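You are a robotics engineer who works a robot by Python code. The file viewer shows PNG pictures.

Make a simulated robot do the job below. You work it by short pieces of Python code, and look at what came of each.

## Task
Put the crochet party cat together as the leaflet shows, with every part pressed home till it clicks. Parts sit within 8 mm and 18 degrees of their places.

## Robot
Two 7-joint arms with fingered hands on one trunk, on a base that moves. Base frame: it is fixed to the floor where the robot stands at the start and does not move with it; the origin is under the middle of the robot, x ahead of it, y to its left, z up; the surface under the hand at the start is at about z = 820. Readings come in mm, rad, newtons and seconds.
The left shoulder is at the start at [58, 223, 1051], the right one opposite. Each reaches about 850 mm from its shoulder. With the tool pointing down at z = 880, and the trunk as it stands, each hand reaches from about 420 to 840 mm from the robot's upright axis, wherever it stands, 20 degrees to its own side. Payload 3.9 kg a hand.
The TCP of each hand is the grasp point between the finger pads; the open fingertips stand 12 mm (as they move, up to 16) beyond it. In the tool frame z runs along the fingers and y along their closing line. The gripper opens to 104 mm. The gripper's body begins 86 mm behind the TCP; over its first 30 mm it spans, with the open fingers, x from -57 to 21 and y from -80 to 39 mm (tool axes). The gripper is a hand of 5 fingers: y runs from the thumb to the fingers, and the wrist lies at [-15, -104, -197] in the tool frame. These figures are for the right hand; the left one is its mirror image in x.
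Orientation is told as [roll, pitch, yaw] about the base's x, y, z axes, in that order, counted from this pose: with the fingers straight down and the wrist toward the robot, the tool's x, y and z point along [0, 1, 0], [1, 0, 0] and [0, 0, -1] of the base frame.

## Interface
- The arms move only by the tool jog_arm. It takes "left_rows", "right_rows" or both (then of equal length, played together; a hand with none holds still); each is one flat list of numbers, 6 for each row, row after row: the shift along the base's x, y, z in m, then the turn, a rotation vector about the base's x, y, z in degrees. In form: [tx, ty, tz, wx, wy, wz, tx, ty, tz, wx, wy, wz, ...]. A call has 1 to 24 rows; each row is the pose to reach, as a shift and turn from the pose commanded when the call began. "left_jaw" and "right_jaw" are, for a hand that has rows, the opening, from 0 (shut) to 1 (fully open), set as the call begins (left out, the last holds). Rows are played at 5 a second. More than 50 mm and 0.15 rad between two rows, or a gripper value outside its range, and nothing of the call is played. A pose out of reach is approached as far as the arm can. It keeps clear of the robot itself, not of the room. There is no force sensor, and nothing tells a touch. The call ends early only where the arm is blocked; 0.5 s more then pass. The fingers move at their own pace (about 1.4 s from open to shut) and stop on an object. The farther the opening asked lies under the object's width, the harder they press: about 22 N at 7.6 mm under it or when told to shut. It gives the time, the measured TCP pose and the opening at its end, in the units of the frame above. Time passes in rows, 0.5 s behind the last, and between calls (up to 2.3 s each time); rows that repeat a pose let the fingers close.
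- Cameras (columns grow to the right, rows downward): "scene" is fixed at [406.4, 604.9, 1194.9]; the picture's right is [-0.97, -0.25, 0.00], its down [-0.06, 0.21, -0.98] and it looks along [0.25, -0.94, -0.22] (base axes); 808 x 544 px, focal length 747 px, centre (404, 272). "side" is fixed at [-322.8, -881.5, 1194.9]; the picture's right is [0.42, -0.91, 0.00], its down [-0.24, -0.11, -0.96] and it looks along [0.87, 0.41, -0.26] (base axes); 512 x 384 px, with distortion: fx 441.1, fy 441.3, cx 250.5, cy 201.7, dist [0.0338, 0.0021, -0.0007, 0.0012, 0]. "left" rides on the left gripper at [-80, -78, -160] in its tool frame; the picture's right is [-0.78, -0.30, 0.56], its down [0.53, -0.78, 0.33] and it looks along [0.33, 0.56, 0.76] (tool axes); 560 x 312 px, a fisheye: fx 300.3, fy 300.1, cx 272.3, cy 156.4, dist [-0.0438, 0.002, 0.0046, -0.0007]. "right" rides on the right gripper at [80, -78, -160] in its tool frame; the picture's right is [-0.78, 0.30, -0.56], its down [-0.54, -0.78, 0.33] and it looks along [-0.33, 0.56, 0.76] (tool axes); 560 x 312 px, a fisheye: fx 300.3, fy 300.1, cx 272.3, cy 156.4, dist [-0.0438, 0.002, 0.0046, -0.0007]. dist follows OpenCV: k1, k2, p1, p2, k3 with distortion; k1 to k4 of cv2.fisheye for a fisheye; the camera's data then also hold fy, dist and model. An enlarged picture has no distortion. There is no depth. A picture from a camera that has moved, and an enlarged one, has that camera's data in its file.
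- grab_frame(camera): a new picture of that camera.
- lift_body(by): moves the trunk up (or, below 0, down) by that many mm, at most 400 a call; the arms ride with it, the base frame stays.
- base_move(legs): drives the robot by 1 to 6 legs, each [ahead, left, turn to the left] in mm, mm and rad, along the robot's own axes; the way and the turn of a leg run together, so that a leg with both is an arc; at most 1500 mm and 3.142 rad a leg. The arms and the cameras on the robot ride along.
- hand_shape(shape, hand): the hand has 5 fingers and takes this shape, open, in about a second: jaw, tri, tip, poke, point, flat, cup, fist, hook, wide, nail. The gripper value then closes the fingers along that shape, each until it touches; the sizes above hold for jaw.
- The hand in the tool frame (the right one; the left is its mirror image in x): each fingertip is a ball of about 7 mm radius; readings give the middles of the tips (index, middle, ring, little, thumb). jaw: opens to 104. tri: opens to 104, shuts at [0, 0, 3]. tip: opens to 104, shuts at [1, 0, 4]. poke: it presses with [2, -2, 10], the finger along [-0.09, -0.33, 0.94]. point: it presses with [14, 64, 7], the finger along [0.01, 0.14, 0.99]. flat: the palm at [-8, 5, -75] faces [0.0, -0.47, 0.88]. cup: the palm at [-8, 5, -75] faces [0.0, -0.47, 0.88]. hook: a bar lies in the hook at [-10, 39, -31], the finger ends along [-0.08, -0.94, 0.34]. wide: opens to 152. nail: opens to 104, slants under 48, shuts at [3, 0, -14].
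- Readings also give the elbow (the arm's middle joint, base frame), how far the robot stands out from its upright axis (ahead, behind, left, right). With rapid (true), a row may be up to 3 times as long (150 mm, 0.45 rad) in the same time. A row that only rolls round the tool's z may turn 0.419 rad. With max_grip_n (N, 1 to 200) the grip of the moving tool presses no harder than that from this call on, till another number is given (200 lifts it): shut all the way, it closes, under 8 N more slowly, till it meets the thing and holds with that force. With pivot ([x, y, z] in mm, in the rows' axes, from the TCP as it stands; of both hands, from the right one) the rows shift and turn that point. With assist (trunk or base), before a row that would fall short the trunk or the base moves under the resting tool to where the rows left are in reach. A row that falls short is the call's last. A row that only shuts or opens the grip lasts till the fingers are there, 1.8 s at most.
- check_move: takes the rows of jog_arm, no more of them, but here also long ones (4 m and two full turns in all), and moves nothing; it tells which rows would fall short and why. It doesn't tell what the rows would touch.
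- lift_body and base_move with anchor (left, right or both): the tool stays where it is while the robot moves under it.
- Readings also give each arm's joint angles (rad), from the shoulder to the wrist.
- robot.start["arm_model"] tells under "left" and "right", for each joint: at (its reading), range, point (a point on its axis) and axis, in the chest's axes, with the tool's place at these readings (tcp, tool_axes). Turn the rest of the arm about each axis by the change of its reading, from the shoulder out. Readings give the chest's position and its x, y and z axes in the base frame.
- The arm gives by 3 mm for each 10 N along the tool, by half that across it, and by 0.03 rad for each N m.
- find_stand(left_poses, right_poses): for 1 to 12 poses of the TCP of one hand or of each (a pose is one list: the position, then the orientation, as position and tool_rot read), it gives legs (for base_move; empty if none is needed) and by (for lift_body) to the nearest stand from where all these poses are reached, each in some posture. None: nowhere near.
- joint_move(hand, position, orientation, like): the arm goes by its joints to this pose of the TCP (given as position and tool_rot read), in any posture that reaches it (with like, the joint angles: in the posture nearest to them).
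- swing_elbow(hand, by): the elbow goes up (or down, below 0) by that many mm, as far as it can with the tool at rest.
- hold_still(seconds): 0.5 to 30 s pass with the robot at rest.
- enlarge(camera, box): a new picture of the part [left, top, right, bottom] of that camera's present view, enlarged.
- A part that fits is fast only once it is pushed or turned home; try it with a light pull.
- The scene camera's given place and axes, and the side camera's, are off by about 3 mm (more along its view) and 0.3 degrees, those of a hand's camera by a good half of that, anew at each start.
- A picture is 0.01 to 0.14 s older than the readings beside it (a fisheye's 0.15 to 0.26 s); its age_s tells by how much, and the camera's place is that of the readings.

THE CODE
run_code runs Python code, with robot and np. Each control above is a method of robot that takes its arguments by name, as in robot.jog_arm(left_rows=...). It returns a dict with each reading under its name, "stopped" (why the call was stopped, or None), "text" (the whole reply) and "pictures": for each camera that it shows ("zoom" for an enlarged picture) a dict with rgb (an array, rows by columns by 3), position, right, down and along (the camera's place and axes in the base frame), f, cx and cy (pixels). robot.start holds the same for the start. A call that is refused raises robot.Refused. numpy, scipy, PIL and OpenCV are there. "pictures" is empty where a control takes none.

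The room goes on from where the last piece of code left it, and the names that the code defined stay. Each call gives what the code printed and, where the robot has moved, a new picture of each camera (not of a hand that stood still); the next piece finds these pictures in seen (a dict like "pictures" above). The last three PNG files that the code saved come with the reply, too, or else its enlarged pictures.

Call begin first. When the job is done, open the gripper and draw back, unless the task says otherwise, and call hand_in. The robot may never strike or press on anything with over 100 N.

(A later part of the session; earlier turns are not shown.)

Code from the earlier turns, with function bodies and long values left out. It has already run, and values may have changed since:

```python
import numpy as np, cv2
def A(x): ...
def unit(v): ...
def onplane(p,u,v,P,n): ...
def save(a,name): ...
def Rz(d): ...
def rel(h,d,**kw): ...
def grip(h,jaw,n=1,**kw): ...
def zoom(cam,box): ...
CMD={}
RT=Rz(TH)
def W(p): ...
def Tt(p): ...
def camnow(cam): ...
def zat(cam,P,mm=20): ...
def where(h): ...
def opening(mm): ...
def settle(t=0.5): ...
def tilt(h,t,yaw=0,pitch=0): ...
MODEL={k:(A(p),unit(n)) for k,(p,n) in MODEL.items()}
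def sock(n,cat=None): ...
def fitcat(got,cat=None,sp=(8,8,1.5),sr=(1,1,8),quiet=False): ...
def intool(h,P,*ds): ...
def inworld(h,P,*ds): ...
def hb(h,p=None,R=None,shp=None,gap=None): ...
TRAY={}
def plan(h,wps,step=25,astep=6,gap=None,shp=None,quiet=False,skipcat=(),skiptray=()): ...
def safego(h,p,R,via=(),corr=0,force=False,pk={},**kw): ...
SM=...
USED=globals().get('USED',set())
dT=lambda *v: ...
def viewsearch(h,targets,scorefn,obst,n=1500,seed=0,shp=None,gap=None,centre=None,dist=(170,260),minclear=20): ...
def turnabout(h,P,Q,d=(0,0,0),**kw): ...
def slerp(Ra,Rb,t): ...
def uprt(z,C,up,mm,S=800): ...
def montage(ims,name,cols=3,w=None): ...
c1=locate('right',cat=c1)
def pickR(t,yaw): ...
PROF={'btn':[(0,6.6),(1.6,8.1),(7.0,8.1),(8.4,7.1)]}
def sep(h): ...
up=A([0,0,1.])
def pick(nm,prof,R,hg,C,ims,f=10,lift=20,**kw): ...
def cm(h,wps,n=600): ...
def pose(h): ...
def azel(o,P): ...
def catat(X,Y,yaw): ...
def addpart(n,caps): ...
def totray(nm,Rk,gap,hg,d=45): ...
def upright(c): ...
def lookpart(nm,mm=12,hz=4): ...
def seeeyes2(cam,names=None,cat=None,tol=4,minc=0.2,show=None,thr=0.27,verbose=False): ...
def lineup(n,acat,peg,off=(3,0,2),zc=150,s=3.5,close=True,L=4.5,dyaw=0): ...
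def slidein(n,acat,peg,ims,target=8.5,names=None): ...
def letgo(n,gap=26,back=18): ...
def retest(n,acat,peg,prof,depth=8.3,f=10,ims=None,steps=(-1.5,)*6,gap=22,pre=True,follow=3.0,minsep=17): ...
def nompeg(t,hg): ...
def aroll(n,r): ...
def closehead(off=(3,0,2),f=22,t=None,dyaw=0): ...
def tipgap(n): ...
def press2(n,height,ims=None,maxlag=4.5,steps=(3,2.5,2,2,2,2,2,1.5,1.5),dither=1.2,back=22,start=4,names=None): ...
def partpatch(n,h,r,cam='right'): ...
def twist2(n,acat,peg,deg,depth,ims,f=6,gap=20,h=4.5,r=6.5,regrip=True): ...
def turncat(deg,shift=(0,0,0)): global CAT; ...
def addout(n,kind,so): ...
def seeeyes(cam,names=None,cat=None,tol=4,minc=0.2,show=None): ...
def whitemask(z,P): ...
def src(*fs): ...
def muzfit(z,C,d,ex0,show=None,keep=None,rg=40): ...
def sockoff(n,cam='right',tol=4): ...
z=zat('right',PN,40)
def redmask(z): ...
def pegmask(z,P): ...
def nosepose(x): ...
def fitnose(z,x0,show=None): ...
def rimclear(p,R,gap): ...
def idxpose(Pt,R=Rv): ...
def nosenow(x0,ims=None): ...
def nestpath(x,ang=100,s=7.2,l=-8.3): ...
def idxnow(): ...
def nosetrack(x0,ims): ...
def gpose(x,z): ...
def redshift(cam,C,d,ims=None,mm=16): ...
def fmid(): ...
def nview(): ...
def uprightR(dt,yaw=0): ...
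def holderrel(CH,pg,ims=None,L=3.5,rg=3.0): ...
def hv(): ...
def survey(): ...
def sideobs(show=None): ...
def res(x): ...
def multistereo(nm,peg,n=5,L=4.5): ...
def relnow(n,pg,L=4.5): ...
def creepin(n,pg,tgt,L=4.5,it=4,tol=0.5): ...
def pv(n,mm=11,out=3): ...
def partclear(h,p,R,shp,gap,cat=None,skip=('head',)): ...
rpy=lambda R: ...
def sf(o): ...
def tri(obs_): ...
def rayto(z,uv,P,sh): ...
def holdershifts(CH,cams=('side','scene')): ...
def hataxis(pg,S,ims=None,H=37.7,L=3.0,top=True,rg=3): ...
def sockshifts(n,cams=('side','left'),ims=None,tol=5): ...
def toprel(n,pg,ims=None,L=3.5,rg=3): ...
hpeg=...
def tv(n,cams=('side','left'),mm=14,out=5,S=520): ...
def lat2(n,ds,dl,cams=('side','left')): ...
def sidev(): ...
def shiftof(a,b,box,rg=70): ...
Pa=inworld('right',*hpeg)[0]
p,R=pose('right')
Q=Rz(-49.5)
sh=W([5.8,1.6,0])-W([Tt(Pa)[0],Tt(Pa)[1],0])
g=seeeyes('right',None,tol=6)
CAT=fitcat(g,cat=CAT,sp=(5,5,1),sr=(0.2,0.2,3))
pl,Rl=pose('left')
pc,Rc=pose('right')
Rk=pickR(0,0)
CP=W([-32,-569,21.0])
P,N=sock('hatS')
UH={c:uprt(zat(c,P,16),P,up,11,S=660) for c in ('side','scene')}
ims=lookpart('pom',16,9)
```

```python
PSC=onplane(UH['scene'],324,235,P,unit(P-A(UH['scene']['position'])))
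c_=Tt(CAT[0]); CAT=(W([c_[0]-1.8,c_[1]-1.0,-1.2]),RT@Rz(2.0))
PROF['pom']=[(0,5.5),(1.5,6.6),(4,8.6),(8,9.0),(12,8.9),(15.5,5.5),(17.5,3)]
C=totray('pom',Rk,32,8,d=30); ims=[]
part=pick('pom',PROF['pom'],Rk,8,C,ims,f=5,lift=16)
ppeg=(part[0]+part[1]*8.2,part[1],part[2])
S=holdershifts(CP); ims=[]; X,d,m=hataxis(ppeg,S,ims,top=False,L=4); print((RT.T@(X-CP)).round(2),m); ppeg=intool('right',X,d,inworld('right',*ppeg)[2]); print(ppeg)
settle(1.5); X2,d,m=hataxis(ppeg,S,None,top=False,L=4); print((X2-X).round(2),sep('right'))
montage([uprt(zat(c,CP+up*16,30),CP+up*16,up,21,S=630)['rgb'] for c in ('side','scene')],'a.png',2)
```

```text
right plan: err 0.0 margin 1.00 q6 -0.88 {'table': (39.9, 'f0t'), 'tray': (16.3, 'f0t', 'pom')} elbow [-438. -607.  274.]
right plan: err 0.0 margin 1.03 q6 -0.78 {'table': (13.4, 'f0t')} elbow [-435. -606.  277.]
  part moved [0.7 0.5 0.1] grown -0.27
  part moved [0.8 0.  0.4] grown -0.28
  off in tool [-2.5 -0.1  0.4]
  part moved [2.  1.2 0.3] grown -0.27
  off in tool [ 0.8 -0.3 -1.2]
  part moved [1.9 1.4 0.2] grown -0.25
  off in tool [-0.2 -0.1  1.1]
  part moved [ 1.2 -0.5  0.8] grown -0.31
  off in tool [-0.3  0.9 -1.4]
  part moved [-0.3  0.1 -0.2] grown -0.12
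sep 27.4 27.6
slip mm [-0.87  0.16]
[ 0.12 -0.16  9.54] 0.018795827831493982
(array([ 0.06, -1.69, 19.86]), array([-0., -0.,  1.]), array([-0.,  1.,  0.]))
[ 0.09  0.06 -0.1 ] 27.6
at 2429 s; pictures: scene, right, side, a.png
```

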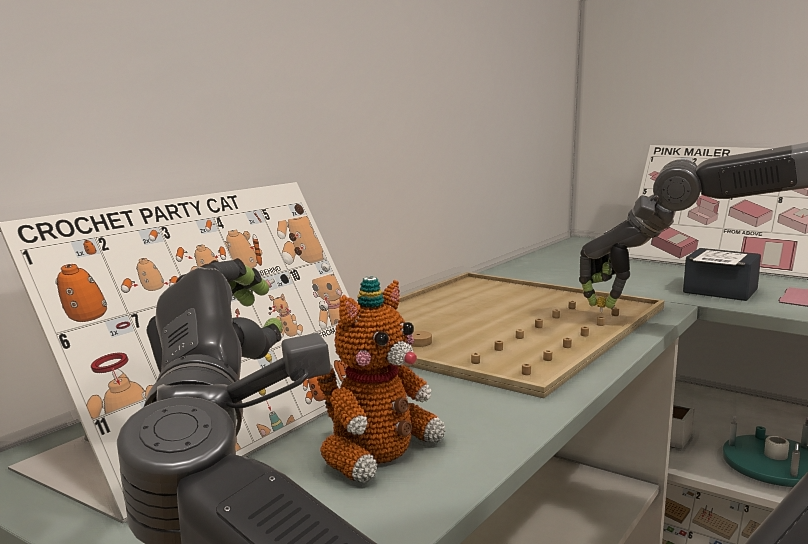

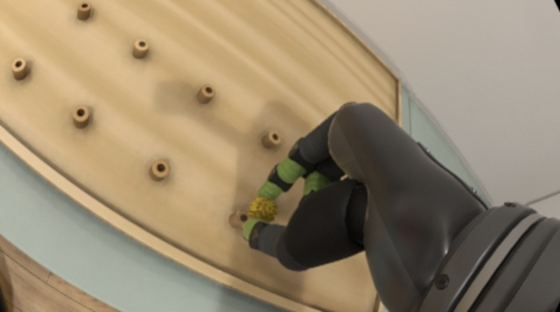

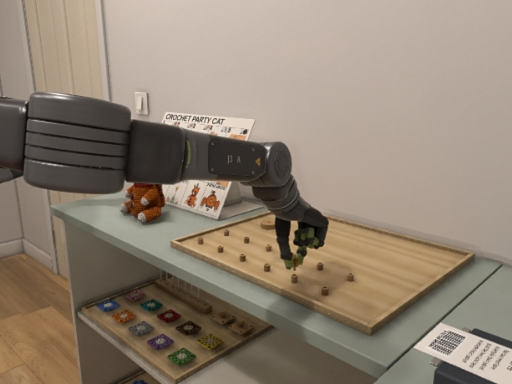

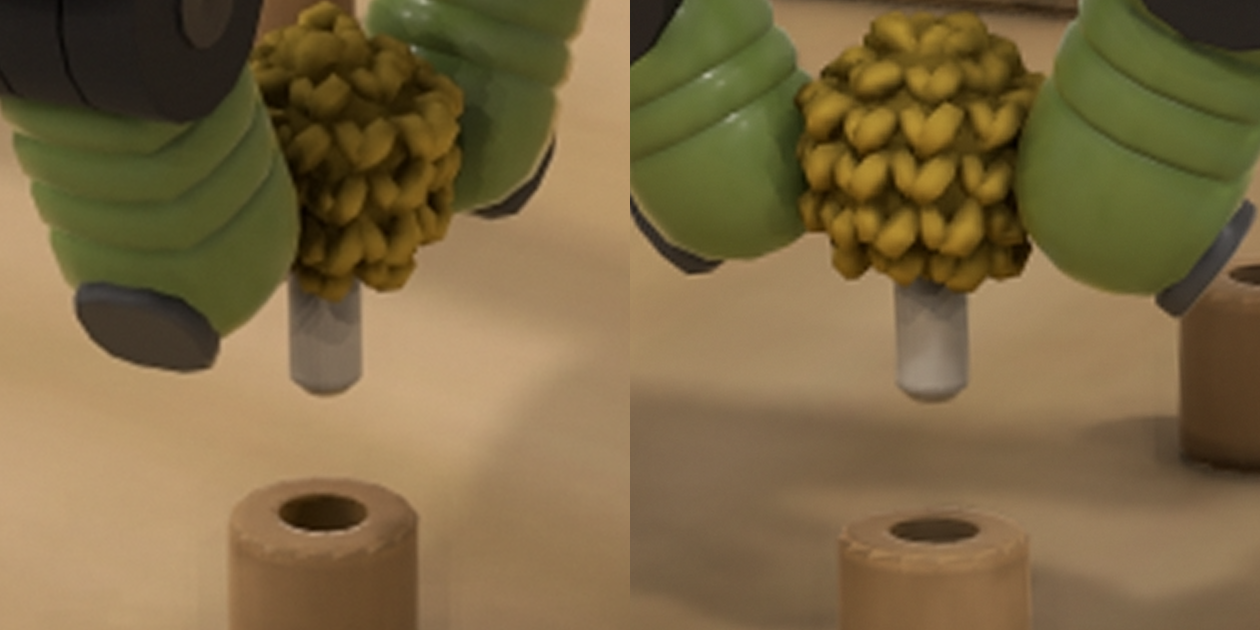

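```python
P,N=sock('hatS'); Rg=pickR(0,5); pg=P+up*18-Rg@ppeg[0]; pc,Rc=pose('right')
safego('right',pg,Rg,via=[(pc+up*70,Rc),(W([-10,-300,240]),Rg),(pg+dT(0,-80,25),Rg),(pg+up*20,Rg)],step=30,astep=7); where('right'); print(sep('right'))
UH={c:uprt(zat(c,P+up*12,32),P+up*12,up,22,S=880) for c in ('side','scene')}
montage([UH['side']['rgb'],UH['scene']['rgb']],'a.png',2)
```

```text
Traceback (most recent call last):
  File "code412", line 2, in <module>
    safego('right',pg,Rg,via=[(pc+up*70,Rc),(W([-10,-300,240]),Rg),(pg+dT(0,-80,25),Rg),(pg+up*20,Rg)],step=30,astep=7); where('right'); print(sep('right'))
    ~~~~~~^^^^^^^^^^^^^^^^^^^^^^^^^^^^^^^^^^^^^^^^^^^^^^^^^^^^^^^^^^^^^^^^^^^^^^^^^^^^^^^^^^^^^^^^^^^^^^^^^^^^^^^^^^^^^
ValueError: need at least one array to concatenate
at 2429 s; pictures: none, as the robot has not moved
```

```python
TRAY['holders']=[(W([x,y,10]),W([x,y,15]),7,'holder') for x,y in set(SM.values())]
safego('right',pg,Rg,via=[(pc+up*70,Rc),(W([-10,-300,240]),Rg),(pg+dT(0,-80,25),Rg),(pg+up*20,Rg)],step=30,astep=7); where('right'); print(sep('right'))
UH={c:uprt(zat(c,P+up*12,32),P+up*12,up,22,S=880) for c in ('side','scene')}
montage([UH['side']['rgb'],UH['scene']['rgb']],'a.png',2)
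```

```text
right plan: err 0.0 margin 0.47 q6 -0.84 {'cat': (27.0, 'tht', 'top')} elbow [-205. -296.  376.]
right T [  8.2   3.7 231.6] gap 11.3 cmd err [-0.5 -0.6 -1.9] 0.3 elbow [-208. -300.  395.] q [1.861, 0.087, -1.541, 1.314, 1.183, -1.417, 1.189]
27.6
at 2437 s; pictures: scene, right, side, a.png
```

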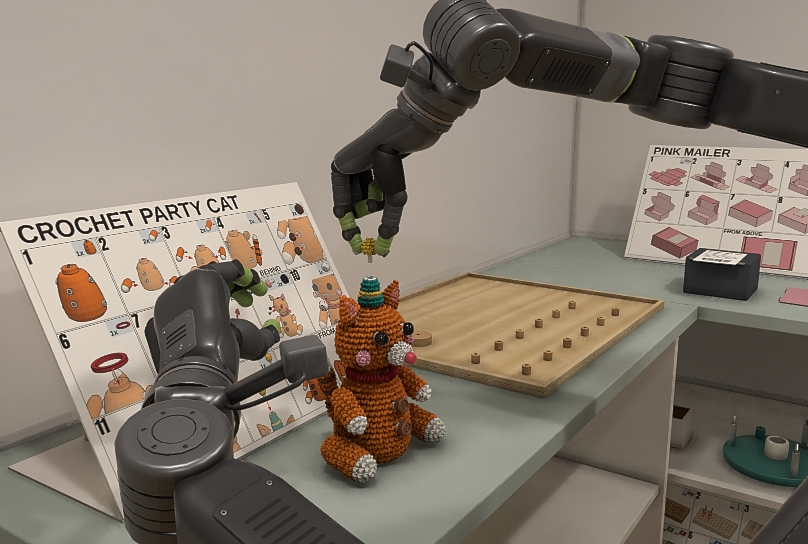

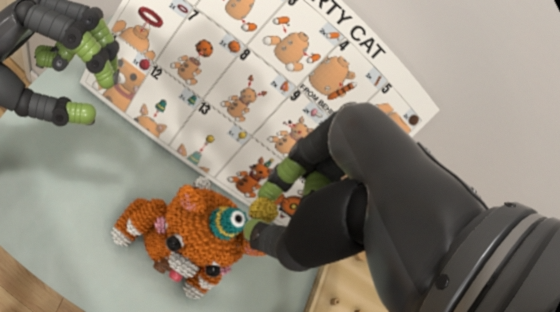

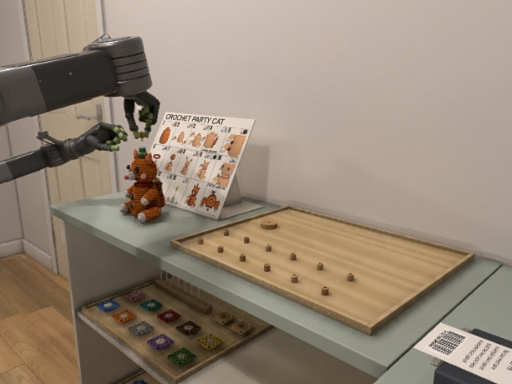

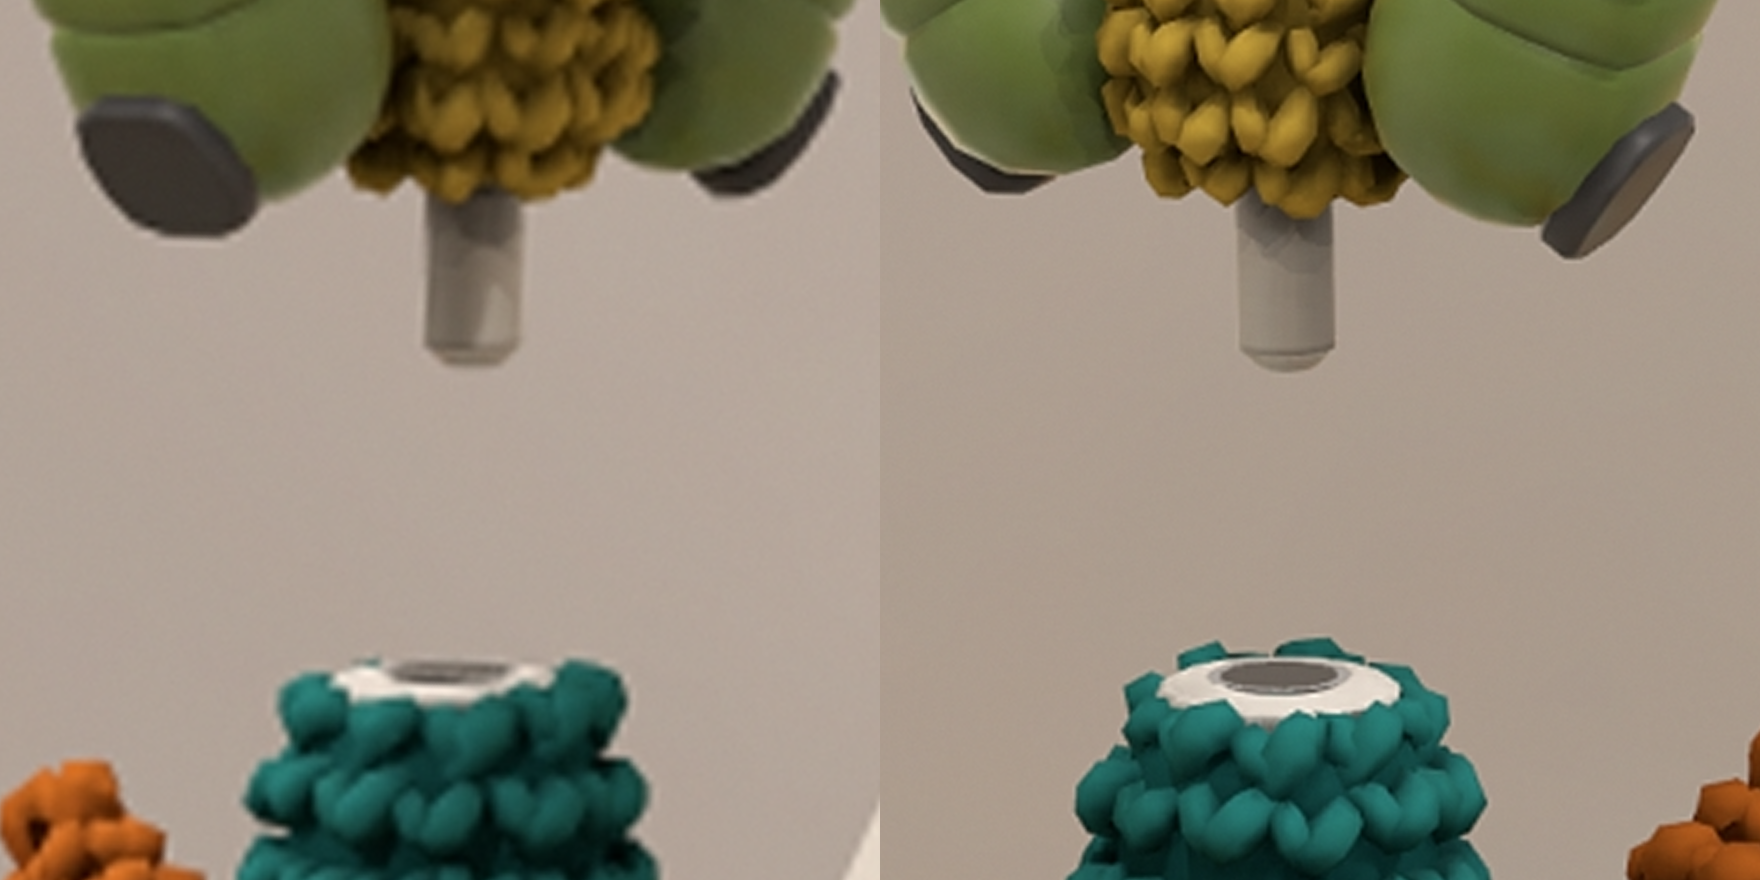

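```python
SH={c:onplane(UH[c],u,v,P,unit(P-A(UH[c]['position'])))-P for c,(u,v) in {'side':(450,672),'scene':(399,676)}.items()}
def pomrel(pg,ims=None):
    X,d,m=hataxis(pg,SH,ims,L=4.5,top=False,rg=3); e=X-sock('hatS')[0]
    print('tip vs hole',(RT.T@e).round(2),'miss %.2f'%m,'lag %.1f sep %.1f'%((pose('right')[0]-CMD['right'][0])[2],sep('right')))
    return e,intool('right',X,d,inworld('right',*pg)[2])
e,ppeg=pomrel(ppeg)
for k,tg in enumerate([5,2.6,2.5,2.5,2.5]):
    rel('right',(up*tg-e)*(1 if k<1 else 0.75),step=3); settle(); ims=[]; e,ppeg=pomrel(ppeg,ims)
    if k>=1 and np.hypot(e[0],e[1])<0.5 and e[2]<3.2: break
montage(ims+tv('hatS',('side','scene')),'a.png',4)
```

```text
tip vs hole [ 0.5  -1.38 15.73] miss 0.04 lag -1.9 sep 27.6
tip vs hole [-0.14 -0.62  5.49] miss 0.07 lag -2.0 sep 27.6
tip vs hole [ 0.12 -0.06  3.18] miss 0.04 lag -0.3 sep 27.6
at 2439 s; pictures: scene, right, side, a.png
```

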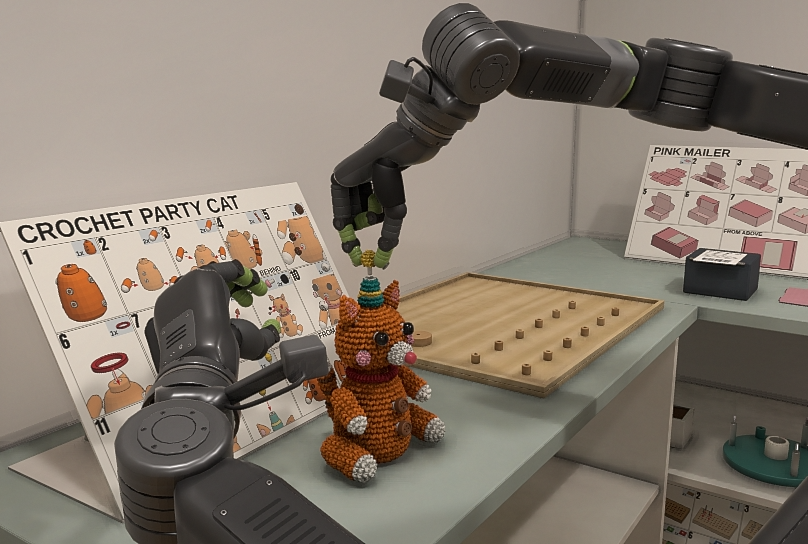

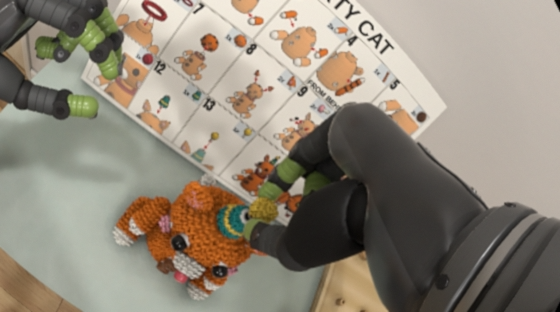

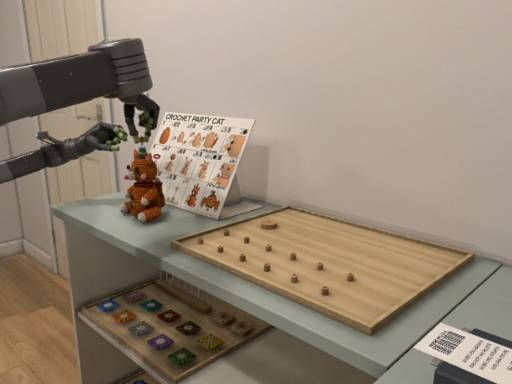

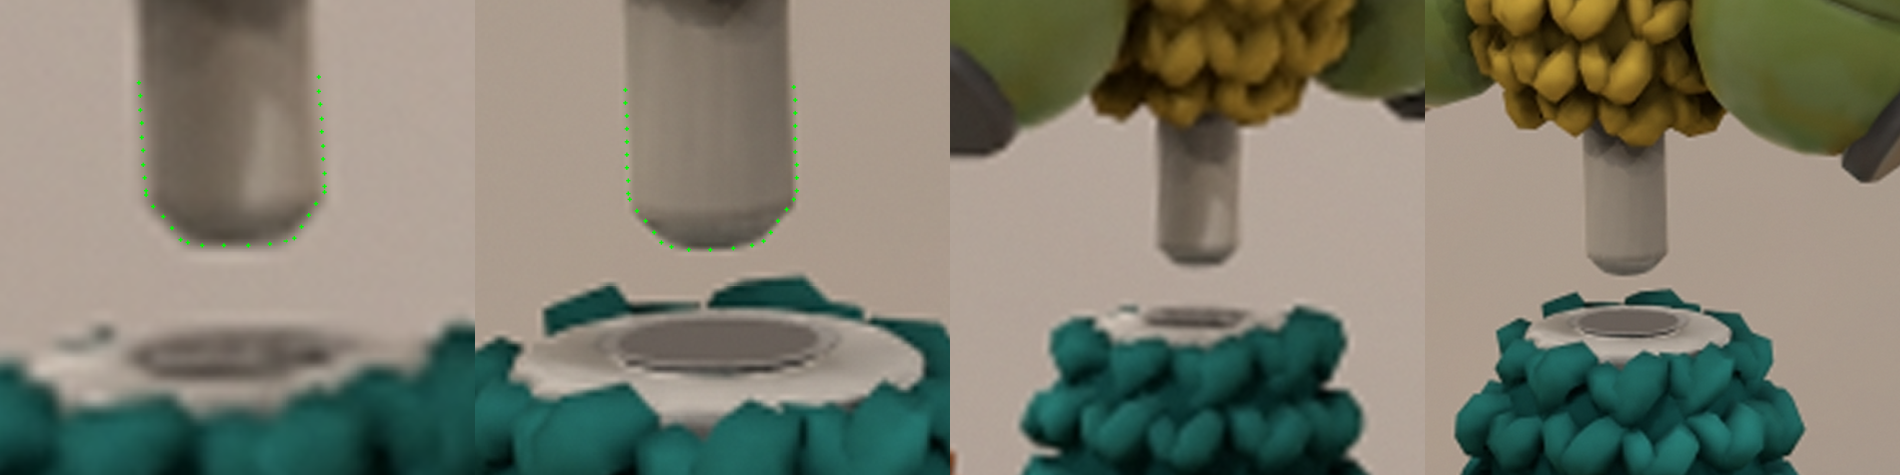

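```python
lag0=-1.2
rel('right',[0,0,-4.8],step=1.6); settle(); print('lag %.1f'%((pose('right')[0]-CMD['right'][0])[2]-lag0),sep('right'))
montage(tv('hatS',('side','scene')),'a.png',2)
```

```text
lag -0.4 27.6
at 2441 s; pictures: scene, right, side, a.png
```

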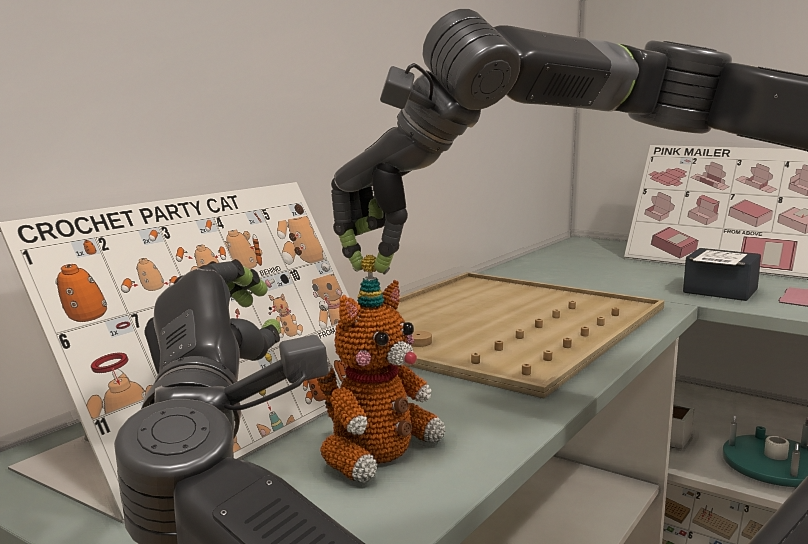

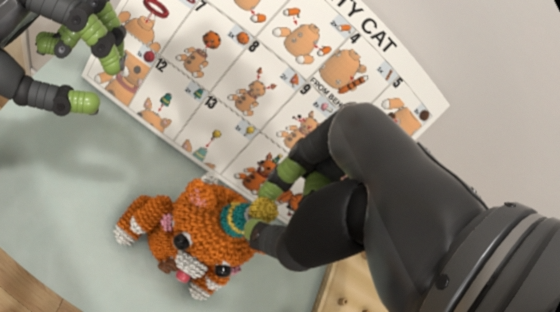

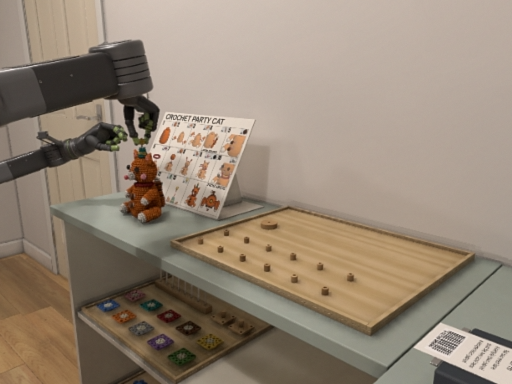

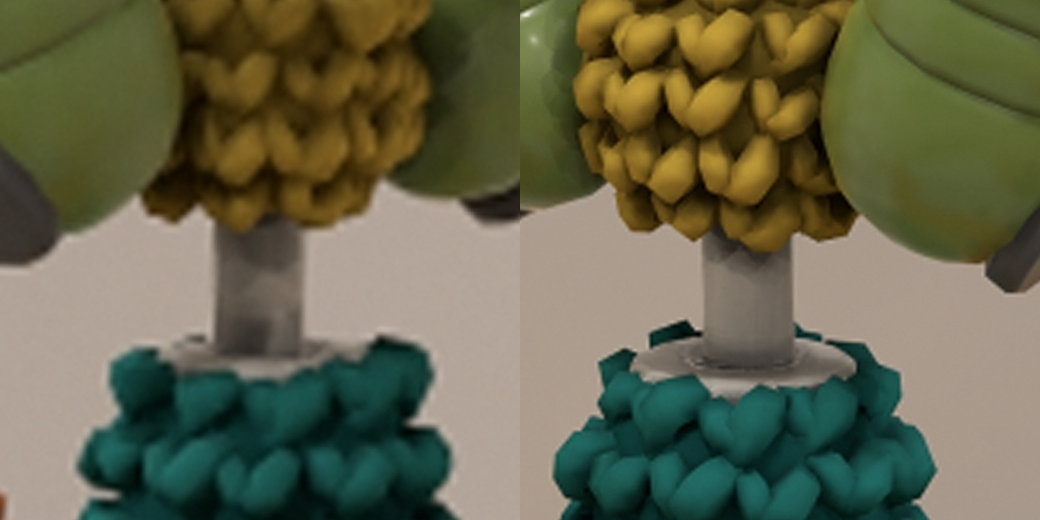

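```python
def scv(): 
    P=sock('hatS')[0]; return uprt(zat('scene',P,42),P,up,30,S=600)['rgb']
v0=scv(); PB=(235,100,320,215); HB=(190,380,380,520); ims=[v0]
for k in range(11):
    if k==2: grip('right',0,n=1,max_grip_n=13); settle()
    rel('right',[0,0,-1.7],step=0.9); settle(); lag=(pose('right')[0]-CMD['right'][0])[2]-lag0; v=scv(); a_,b_=shiftof(v0,v,PB,95),shiftof(v0,v,HB)
    print('lag %.1f sep %.1f'%(lag,sep('right')),'pom',a_,'hat',b_)
    if lag>4.3 or sep('right')<21.5 or (k<2 and lag>2.2) or abs(b_[0])>4: break
ims+=[v]+tv('hatS',('side',),S=600); montage(ims,'a.png',3)
```

```text
lag -0.3 sep 27.1 pom (-0.8, -2.7, 0.96) hat (-0.1, 0.0, 0.99)
lag -1.0 sep 28.7 pom (-0.4, -3.6, 0.98) hat (0.0, 0.0, 1.0)
lag -0.6 sep 26.8 pom (-0.7, -4.8, 0.96) hat (-0.4, -0.2, 0.99)
lag 0.4 sep 26.8 pom (-0.6, -5.9, 0.96) hat (-0.3, -0.1, 0.99)
lag -0.5 sep 25.8 pom (-0.7, -7.4, 0.96) hat (-0.4, 0.0, 0.98)
lag 2.7 sep 25.8 pom (-1.2, -7.0, 0.96) hat (-0.9, -0.1, 0.98)
lag 3.6 sep 25.8 pom (-0.3, -7.0, 0.95) hat (-0.2, -0.1, 0.98)
lag 4.9 sep 25.8 pom (-0.2, -7.0, 0.95) hat (-0.1, -0.1, 0.98)
at 2451 s; pictures: scene, right, side, a.png
```

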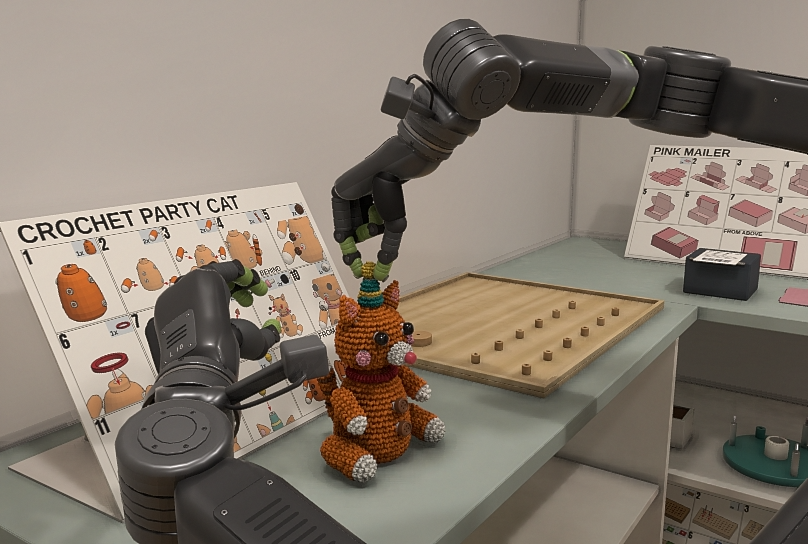

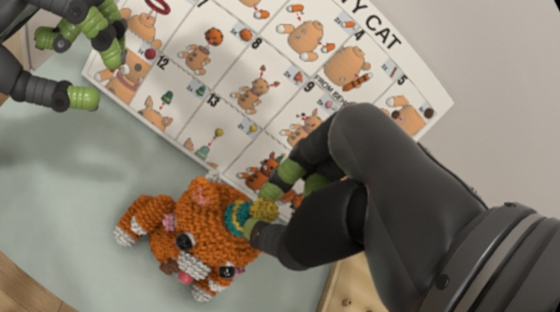

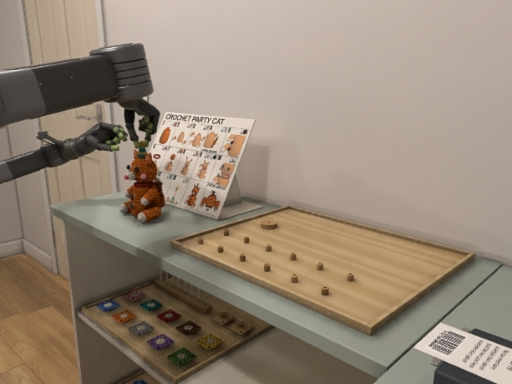

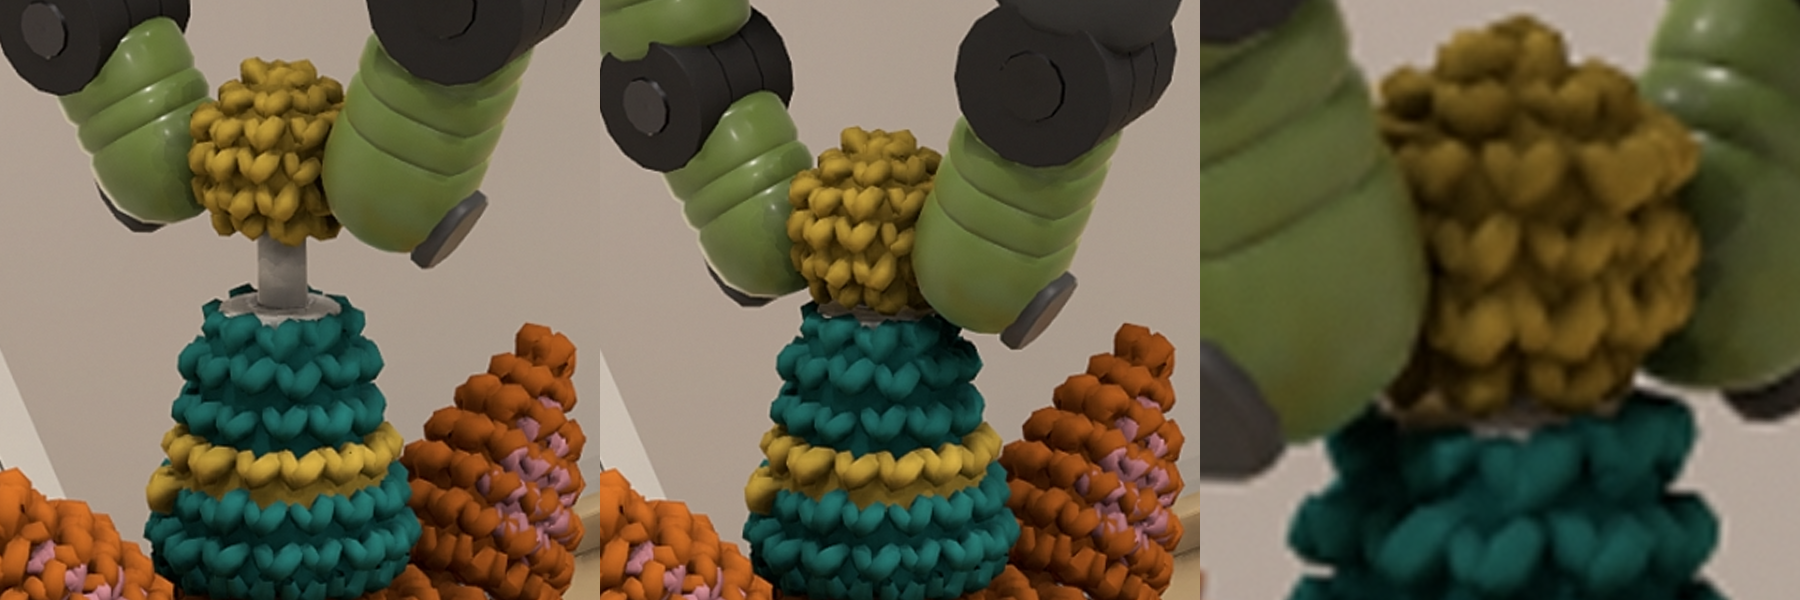

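```python
v1=v; PB=(235,170,310,285)
rel('right',[0,0,4.3],step=1.5); settle(); grip('right',0,n=1,max_grip_n=11); tot=0
for k in range(6):
    rel('right',[0,0,1.2],step=0.9); settle(); tot+=1.2; lag=(pose('right')[0]-CMD['right'][0])[2]-lag0; v=scv(); a_,b_=shiftof(v1,v,PB),shiftof(v1,v,HB)
    print('lag %.1f sep %.1f'%(lag,sep('right')),'pom',a_,'hat',b_)
    if a_[1]>1.5 or sep('right')<23.5: break
montage([v1,v],'a.png',2)
```

```text
lag 0.3 sep 26.3 pom (-0.3, 0.1, 0.99) hat (-0.3, 0.1, 0.99)
lag -0.8 sep 26.3 pom (0.9, 0.2, 0.98) hat (0.8, 0.2, 0.98)
lag -1.1 sep 26.3 pom (-0.4, 1.3, 0.98) hat (-0.3, 1.3, 0.98)
lag -1.7 sep 26.3 pom (-0.1, 1.9, 0.98) hat (0.0, 1.9, 0.98)
at 2458 s; pictures: scene, right, side, a.png
```

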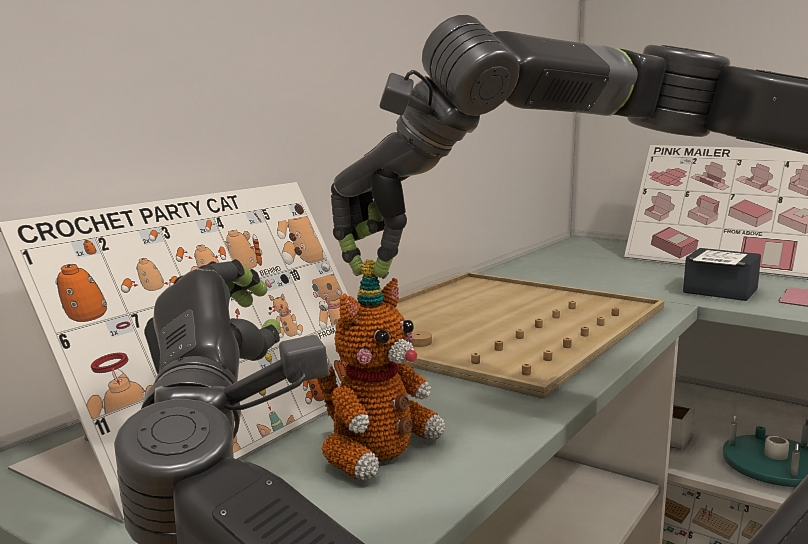

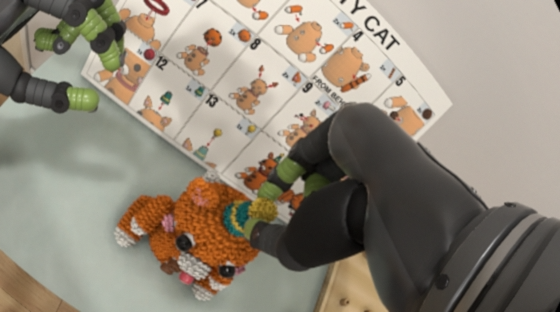

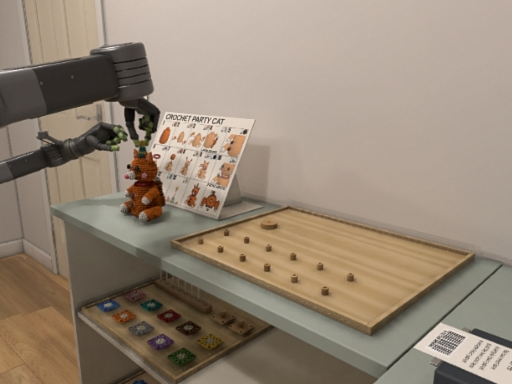

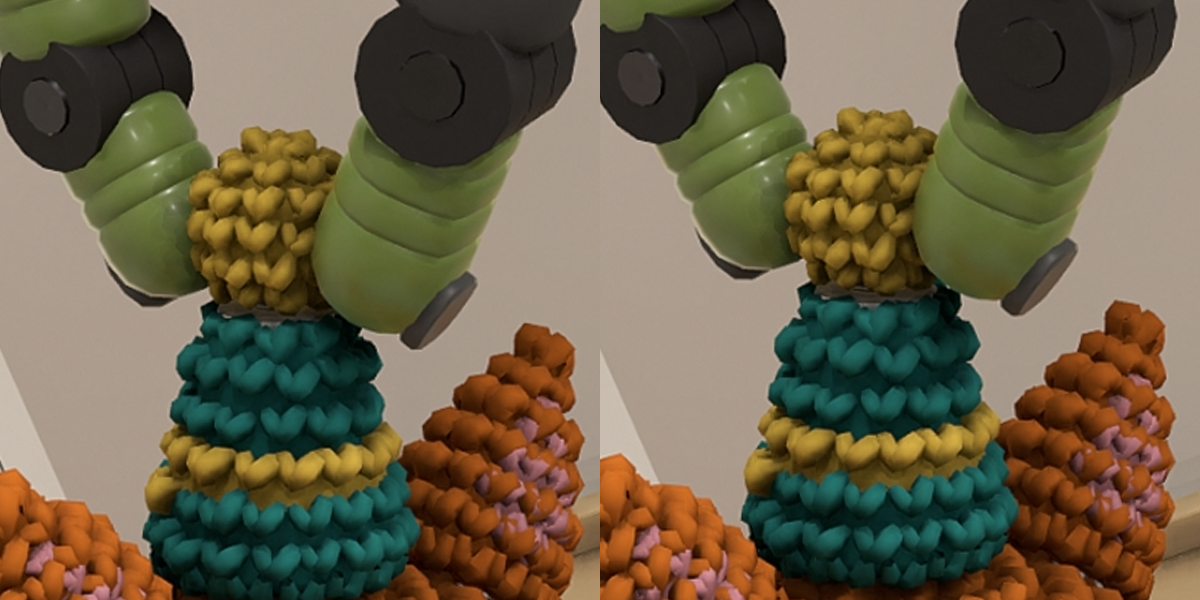

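```python
for k in range(4):
    rel('right',[0,0,-1.5 if k==0 else -0.9],step=0.8); settle(); v=scv(); b_=shiftof(v1,v,HB); print(b_)
    if b_[1]<0.3: break
grip('right',0,n=1,max_grip_n=4); grip('right',opening(30),n=4); settle(); rel('right',[0,0,16],step=4); rel('right',[0,0,24],step=8); settle()
addpart('hatS',[(9,9,9,(0,0,0),(0,0,0))]); v=scv(); print(shiftof(v1,v,PB),shiftof(v1,v,HB))
pc,Rc=pose('right'); safego('right',W([-90,-170,230]),tilt('right',22),via=[(pc+dT(-20,-70,5),Rc)],step=25,astep=6); where('right')
c0=W([7,3,110]); save(uprt(zat('scene',c0,170),c0,up,125,S=900)['rgb'],'a.png')
```

```text
(0.6, 0.3, 0.98)
(0.1, 0.2, 0.98)
(1.4, 0.2, 0.86) (1.3, 0.1, 0.97)
right plan: err 0.0 margin 0.40 q6 -1.33 {'cat': (32.4, 'f0t', 'hatS')} elbow [-299. -528.  320.]
right T [ -91.4 -171.1  231.3] gap 28.5 cmd err [-1.4 -1.1  1.3] 0.3 elbow [-305. -537.  349.] q [1.744, 0.895, -1.393, 2.121, 1.23, -1.243, 1.428]
at 2469 s; pictures: scene, right, side, a.png
```

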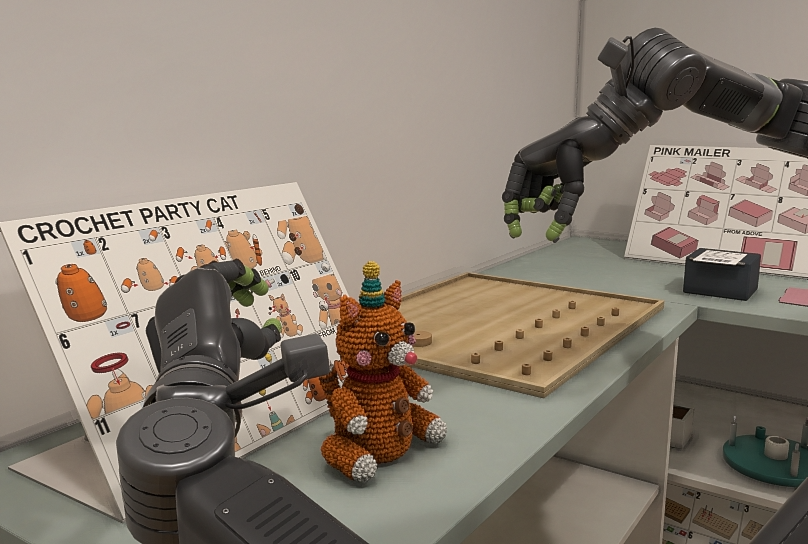

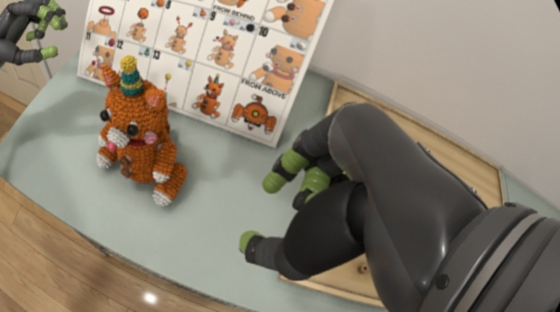

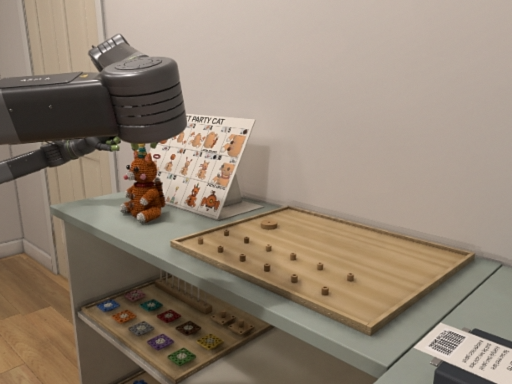

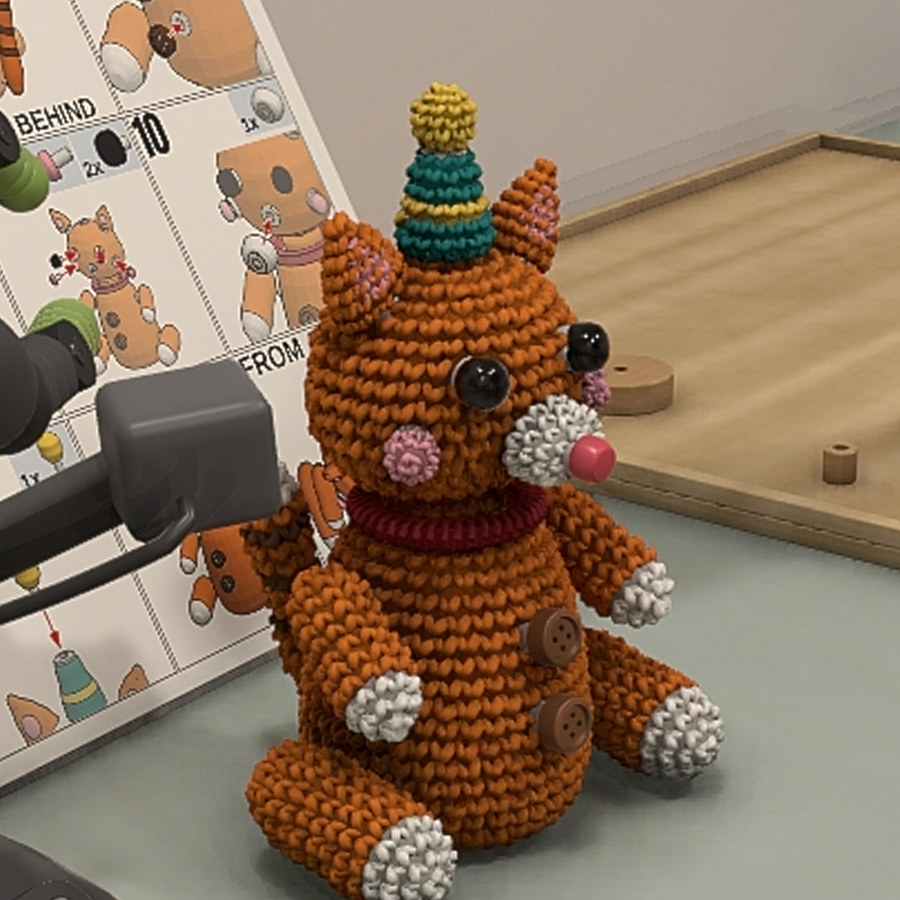

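```python
pl,Rl=pose('left'); R3=tilt('left',22); safego('left',W([-110,200,250]),R3,via=[(pl+dT(-50,30,40),slerp(Rl,R3,0.3))],step=25,astep=7); where('left')
c0=W([7,3,105]); empty=hb('left')
def sf(o):
    az,el,d=azel(o,c0)
    if not (165<az<197 and 5<el<35): return None
    return -abs(az-182)/20-abs(el-15)/40
pv_,Rv_=viewsearch('right',[c0,c0+up*105,c0-up*100],sf,empty,n=4000,dist=(300,380),minclear=45)
pc,Rc=pose('right'); safego('right',pv_,Rv_,step=25,astep=7); where('right')
z=zat('right',c0,170); save(uprt(z,c0,up,122,S=900)['rgb'],'a.png')
```

```text
left plan: err 0.0 margin 0.46 q6 -0.86 {} elbow [-420.  459.  285.]
left T [-109.1  200.3  249.1] gap 18.8 cmd err [ 0.9  0.3 -0.9] 0.2 elbow [-426.  461.  292.] q [1.241, 1.258, -0.749, 2.047, 1.475, -1.307, 0.855]
1282 score 0.32 tcp [-131.  -93.  107.] cam [-288.   -7.  185.] clear 86.0 q [ 0.11  0.06 -0.96  2.08 -1.36 -1.33  1.78] elbow [-500. -296.   -2.]
right plan: err 0.0 margin 0.09 q6 -1.23 {} elbow [-519. -283.   -3.]
right T [-133.6  -92.1  106.6] gap 28.5 cmd err [-2.5  0.9 -0.9] 0.2 elbow [-317. -361.   81.] q [0.768, 0.269, -1.557, 2.084, -0.946, -2.012, 2.079]
Traceback (most recent call last):
  File "code419", line 9, in <module>
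    z=zat('right',c0,170); save(uprt(z,c0,up,122,S=900)['rgb'],'a.png')
Refused: -18.405039915409475 is not a number from 0 to 312
at 2476 s; pictures: scene, right, left, side
```

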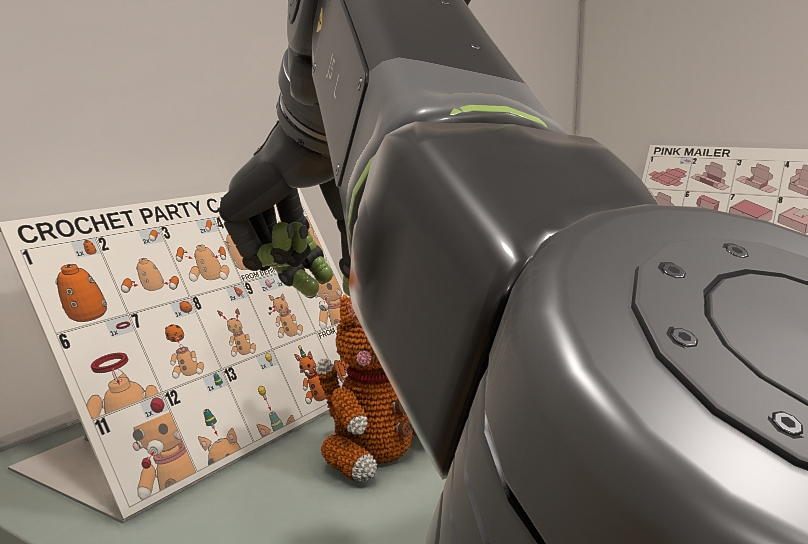

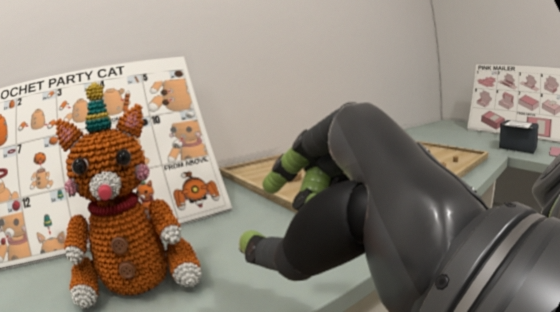

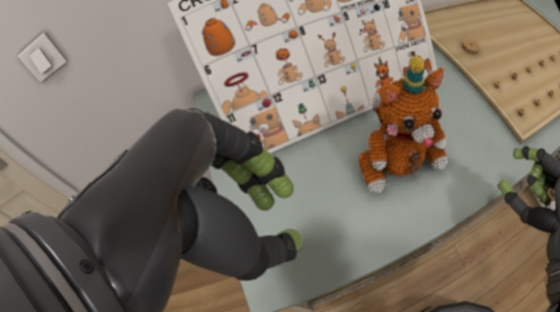

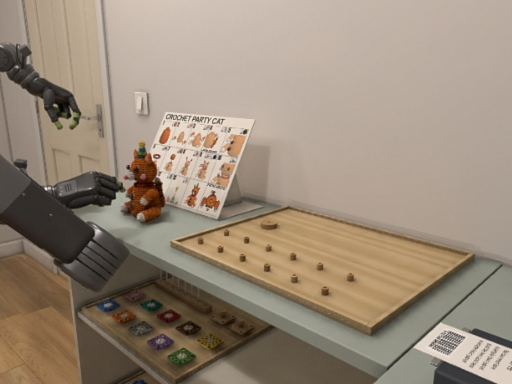

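```python
z=zoom('right',[20,75,235,312]); save(uprt(z,c0,up,125,S=900)['rgb'],'a.png')
z2=zoom('side',[115,135,175,230]); save(cv2.resize(z2['rgb'],None,fx=1.7,fy=1.7,interpolation=cv2.INTER_CUBIC),'b.png')
```

```text
at 2476 s; pictures: a.png, b.png
```

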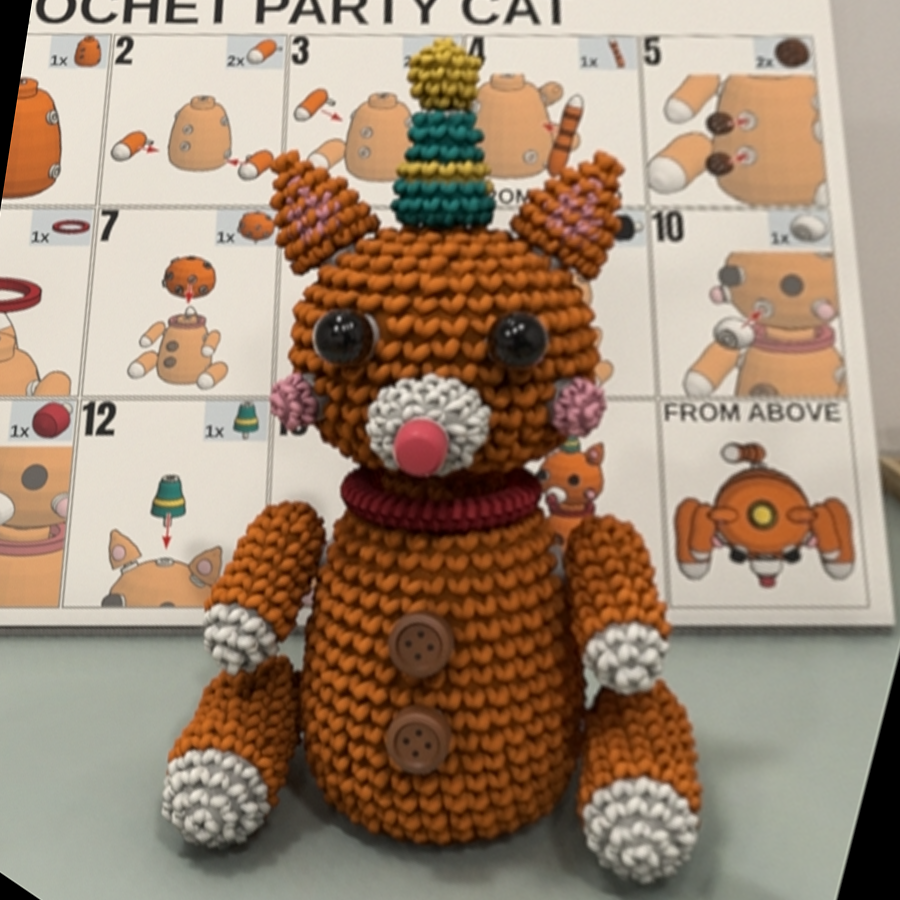

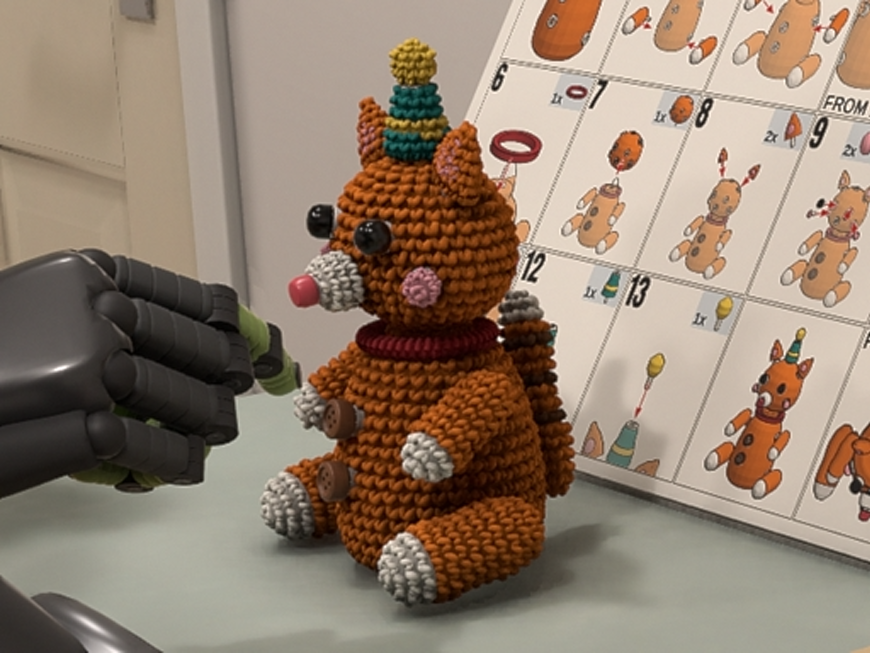

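```python
safego('right',W([-110,-210,240]),tilt('right',22),via=[(pose('right')[0]+dT(-5,-35,45),slerp(pose('right')[1],tilt('right',22),0.3))],step=25,astep=7); where('right')
Rt2=tilt('left',5); pl,Rl=pose('left'); safego('left',W([10,110,300]),Rt2,step=25,astep=7); where('left')
c1=W([7,3,90]); print(azel(A(camnow('left')['position']),c1))
z=zat('left',c1,120); save(uprt(z,c1,RT@A([1,0,0.]),115,S=800)['rgb'],'a.png')
```

```text
right plan: err 3.7 margin 0.00 q6 -1.30 {} elbow [-329. -552.  298.]
Traceback (most recent call last):
  File "code421", line 1, in <module>
    safego('right',W([-110,-210,240]),tilt('right',22),via=[(pose('right')[0]+dT(-5,-35,45),slerp(pose('right')[1],tilt('right',22),0.3))],step=25,astep=7); where('right')
    ~~~~~~^^^^^^^^^^^^^^^^^^^^^^^^^^^^^^^^^^^^^^^^^^^^^^^^^^^^^^^^^^^^^^^^^^^^^^^^^^^^^^^^^^^^^^^^^^^^^^^^^^^^^^^^^^^^^^^^^^^^^^^^^^^^^^^^^^^^^^^^^^^^^^^^^
RuntimeError: path not clear
at 2476 s; pictures: none, as the robot has not moved
```

```python
pb,Rb=W([-90,-170,230]),tilt('right',22)
plan('right',[(pb,Rb)]); _=cm('right',[(pb,Rb)],200)
p_,R_=pose('right')
for s_ in (0.3,0.6): plan('right',[(p_+(pb-p_)*s_,slerp(R_,Rb,s_))])
```

```text
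right plan: err 0.0 margin 0.08 q6 -1.31 {} elbow [-295. -520.  293.]
every row is in reach
right fingertips at the last pose, as now bent (base frame): [[505.0, -248.0, 1047.0], [471.0, -265.0, 1092.0], [462.0, -280.0, 1092.0], [456.0, -291.0, 1095.0], [463.0, -232.0, 
right plan: err 0.0 margin 0.15 q6 -1.29 {} elbow [-476. -295.    2.]
right plan: err 0.0 margin 0.08 q6 -1.31 {} elbow [-359. -344.   50.]
at 2476 s; pictures: scene, side
```

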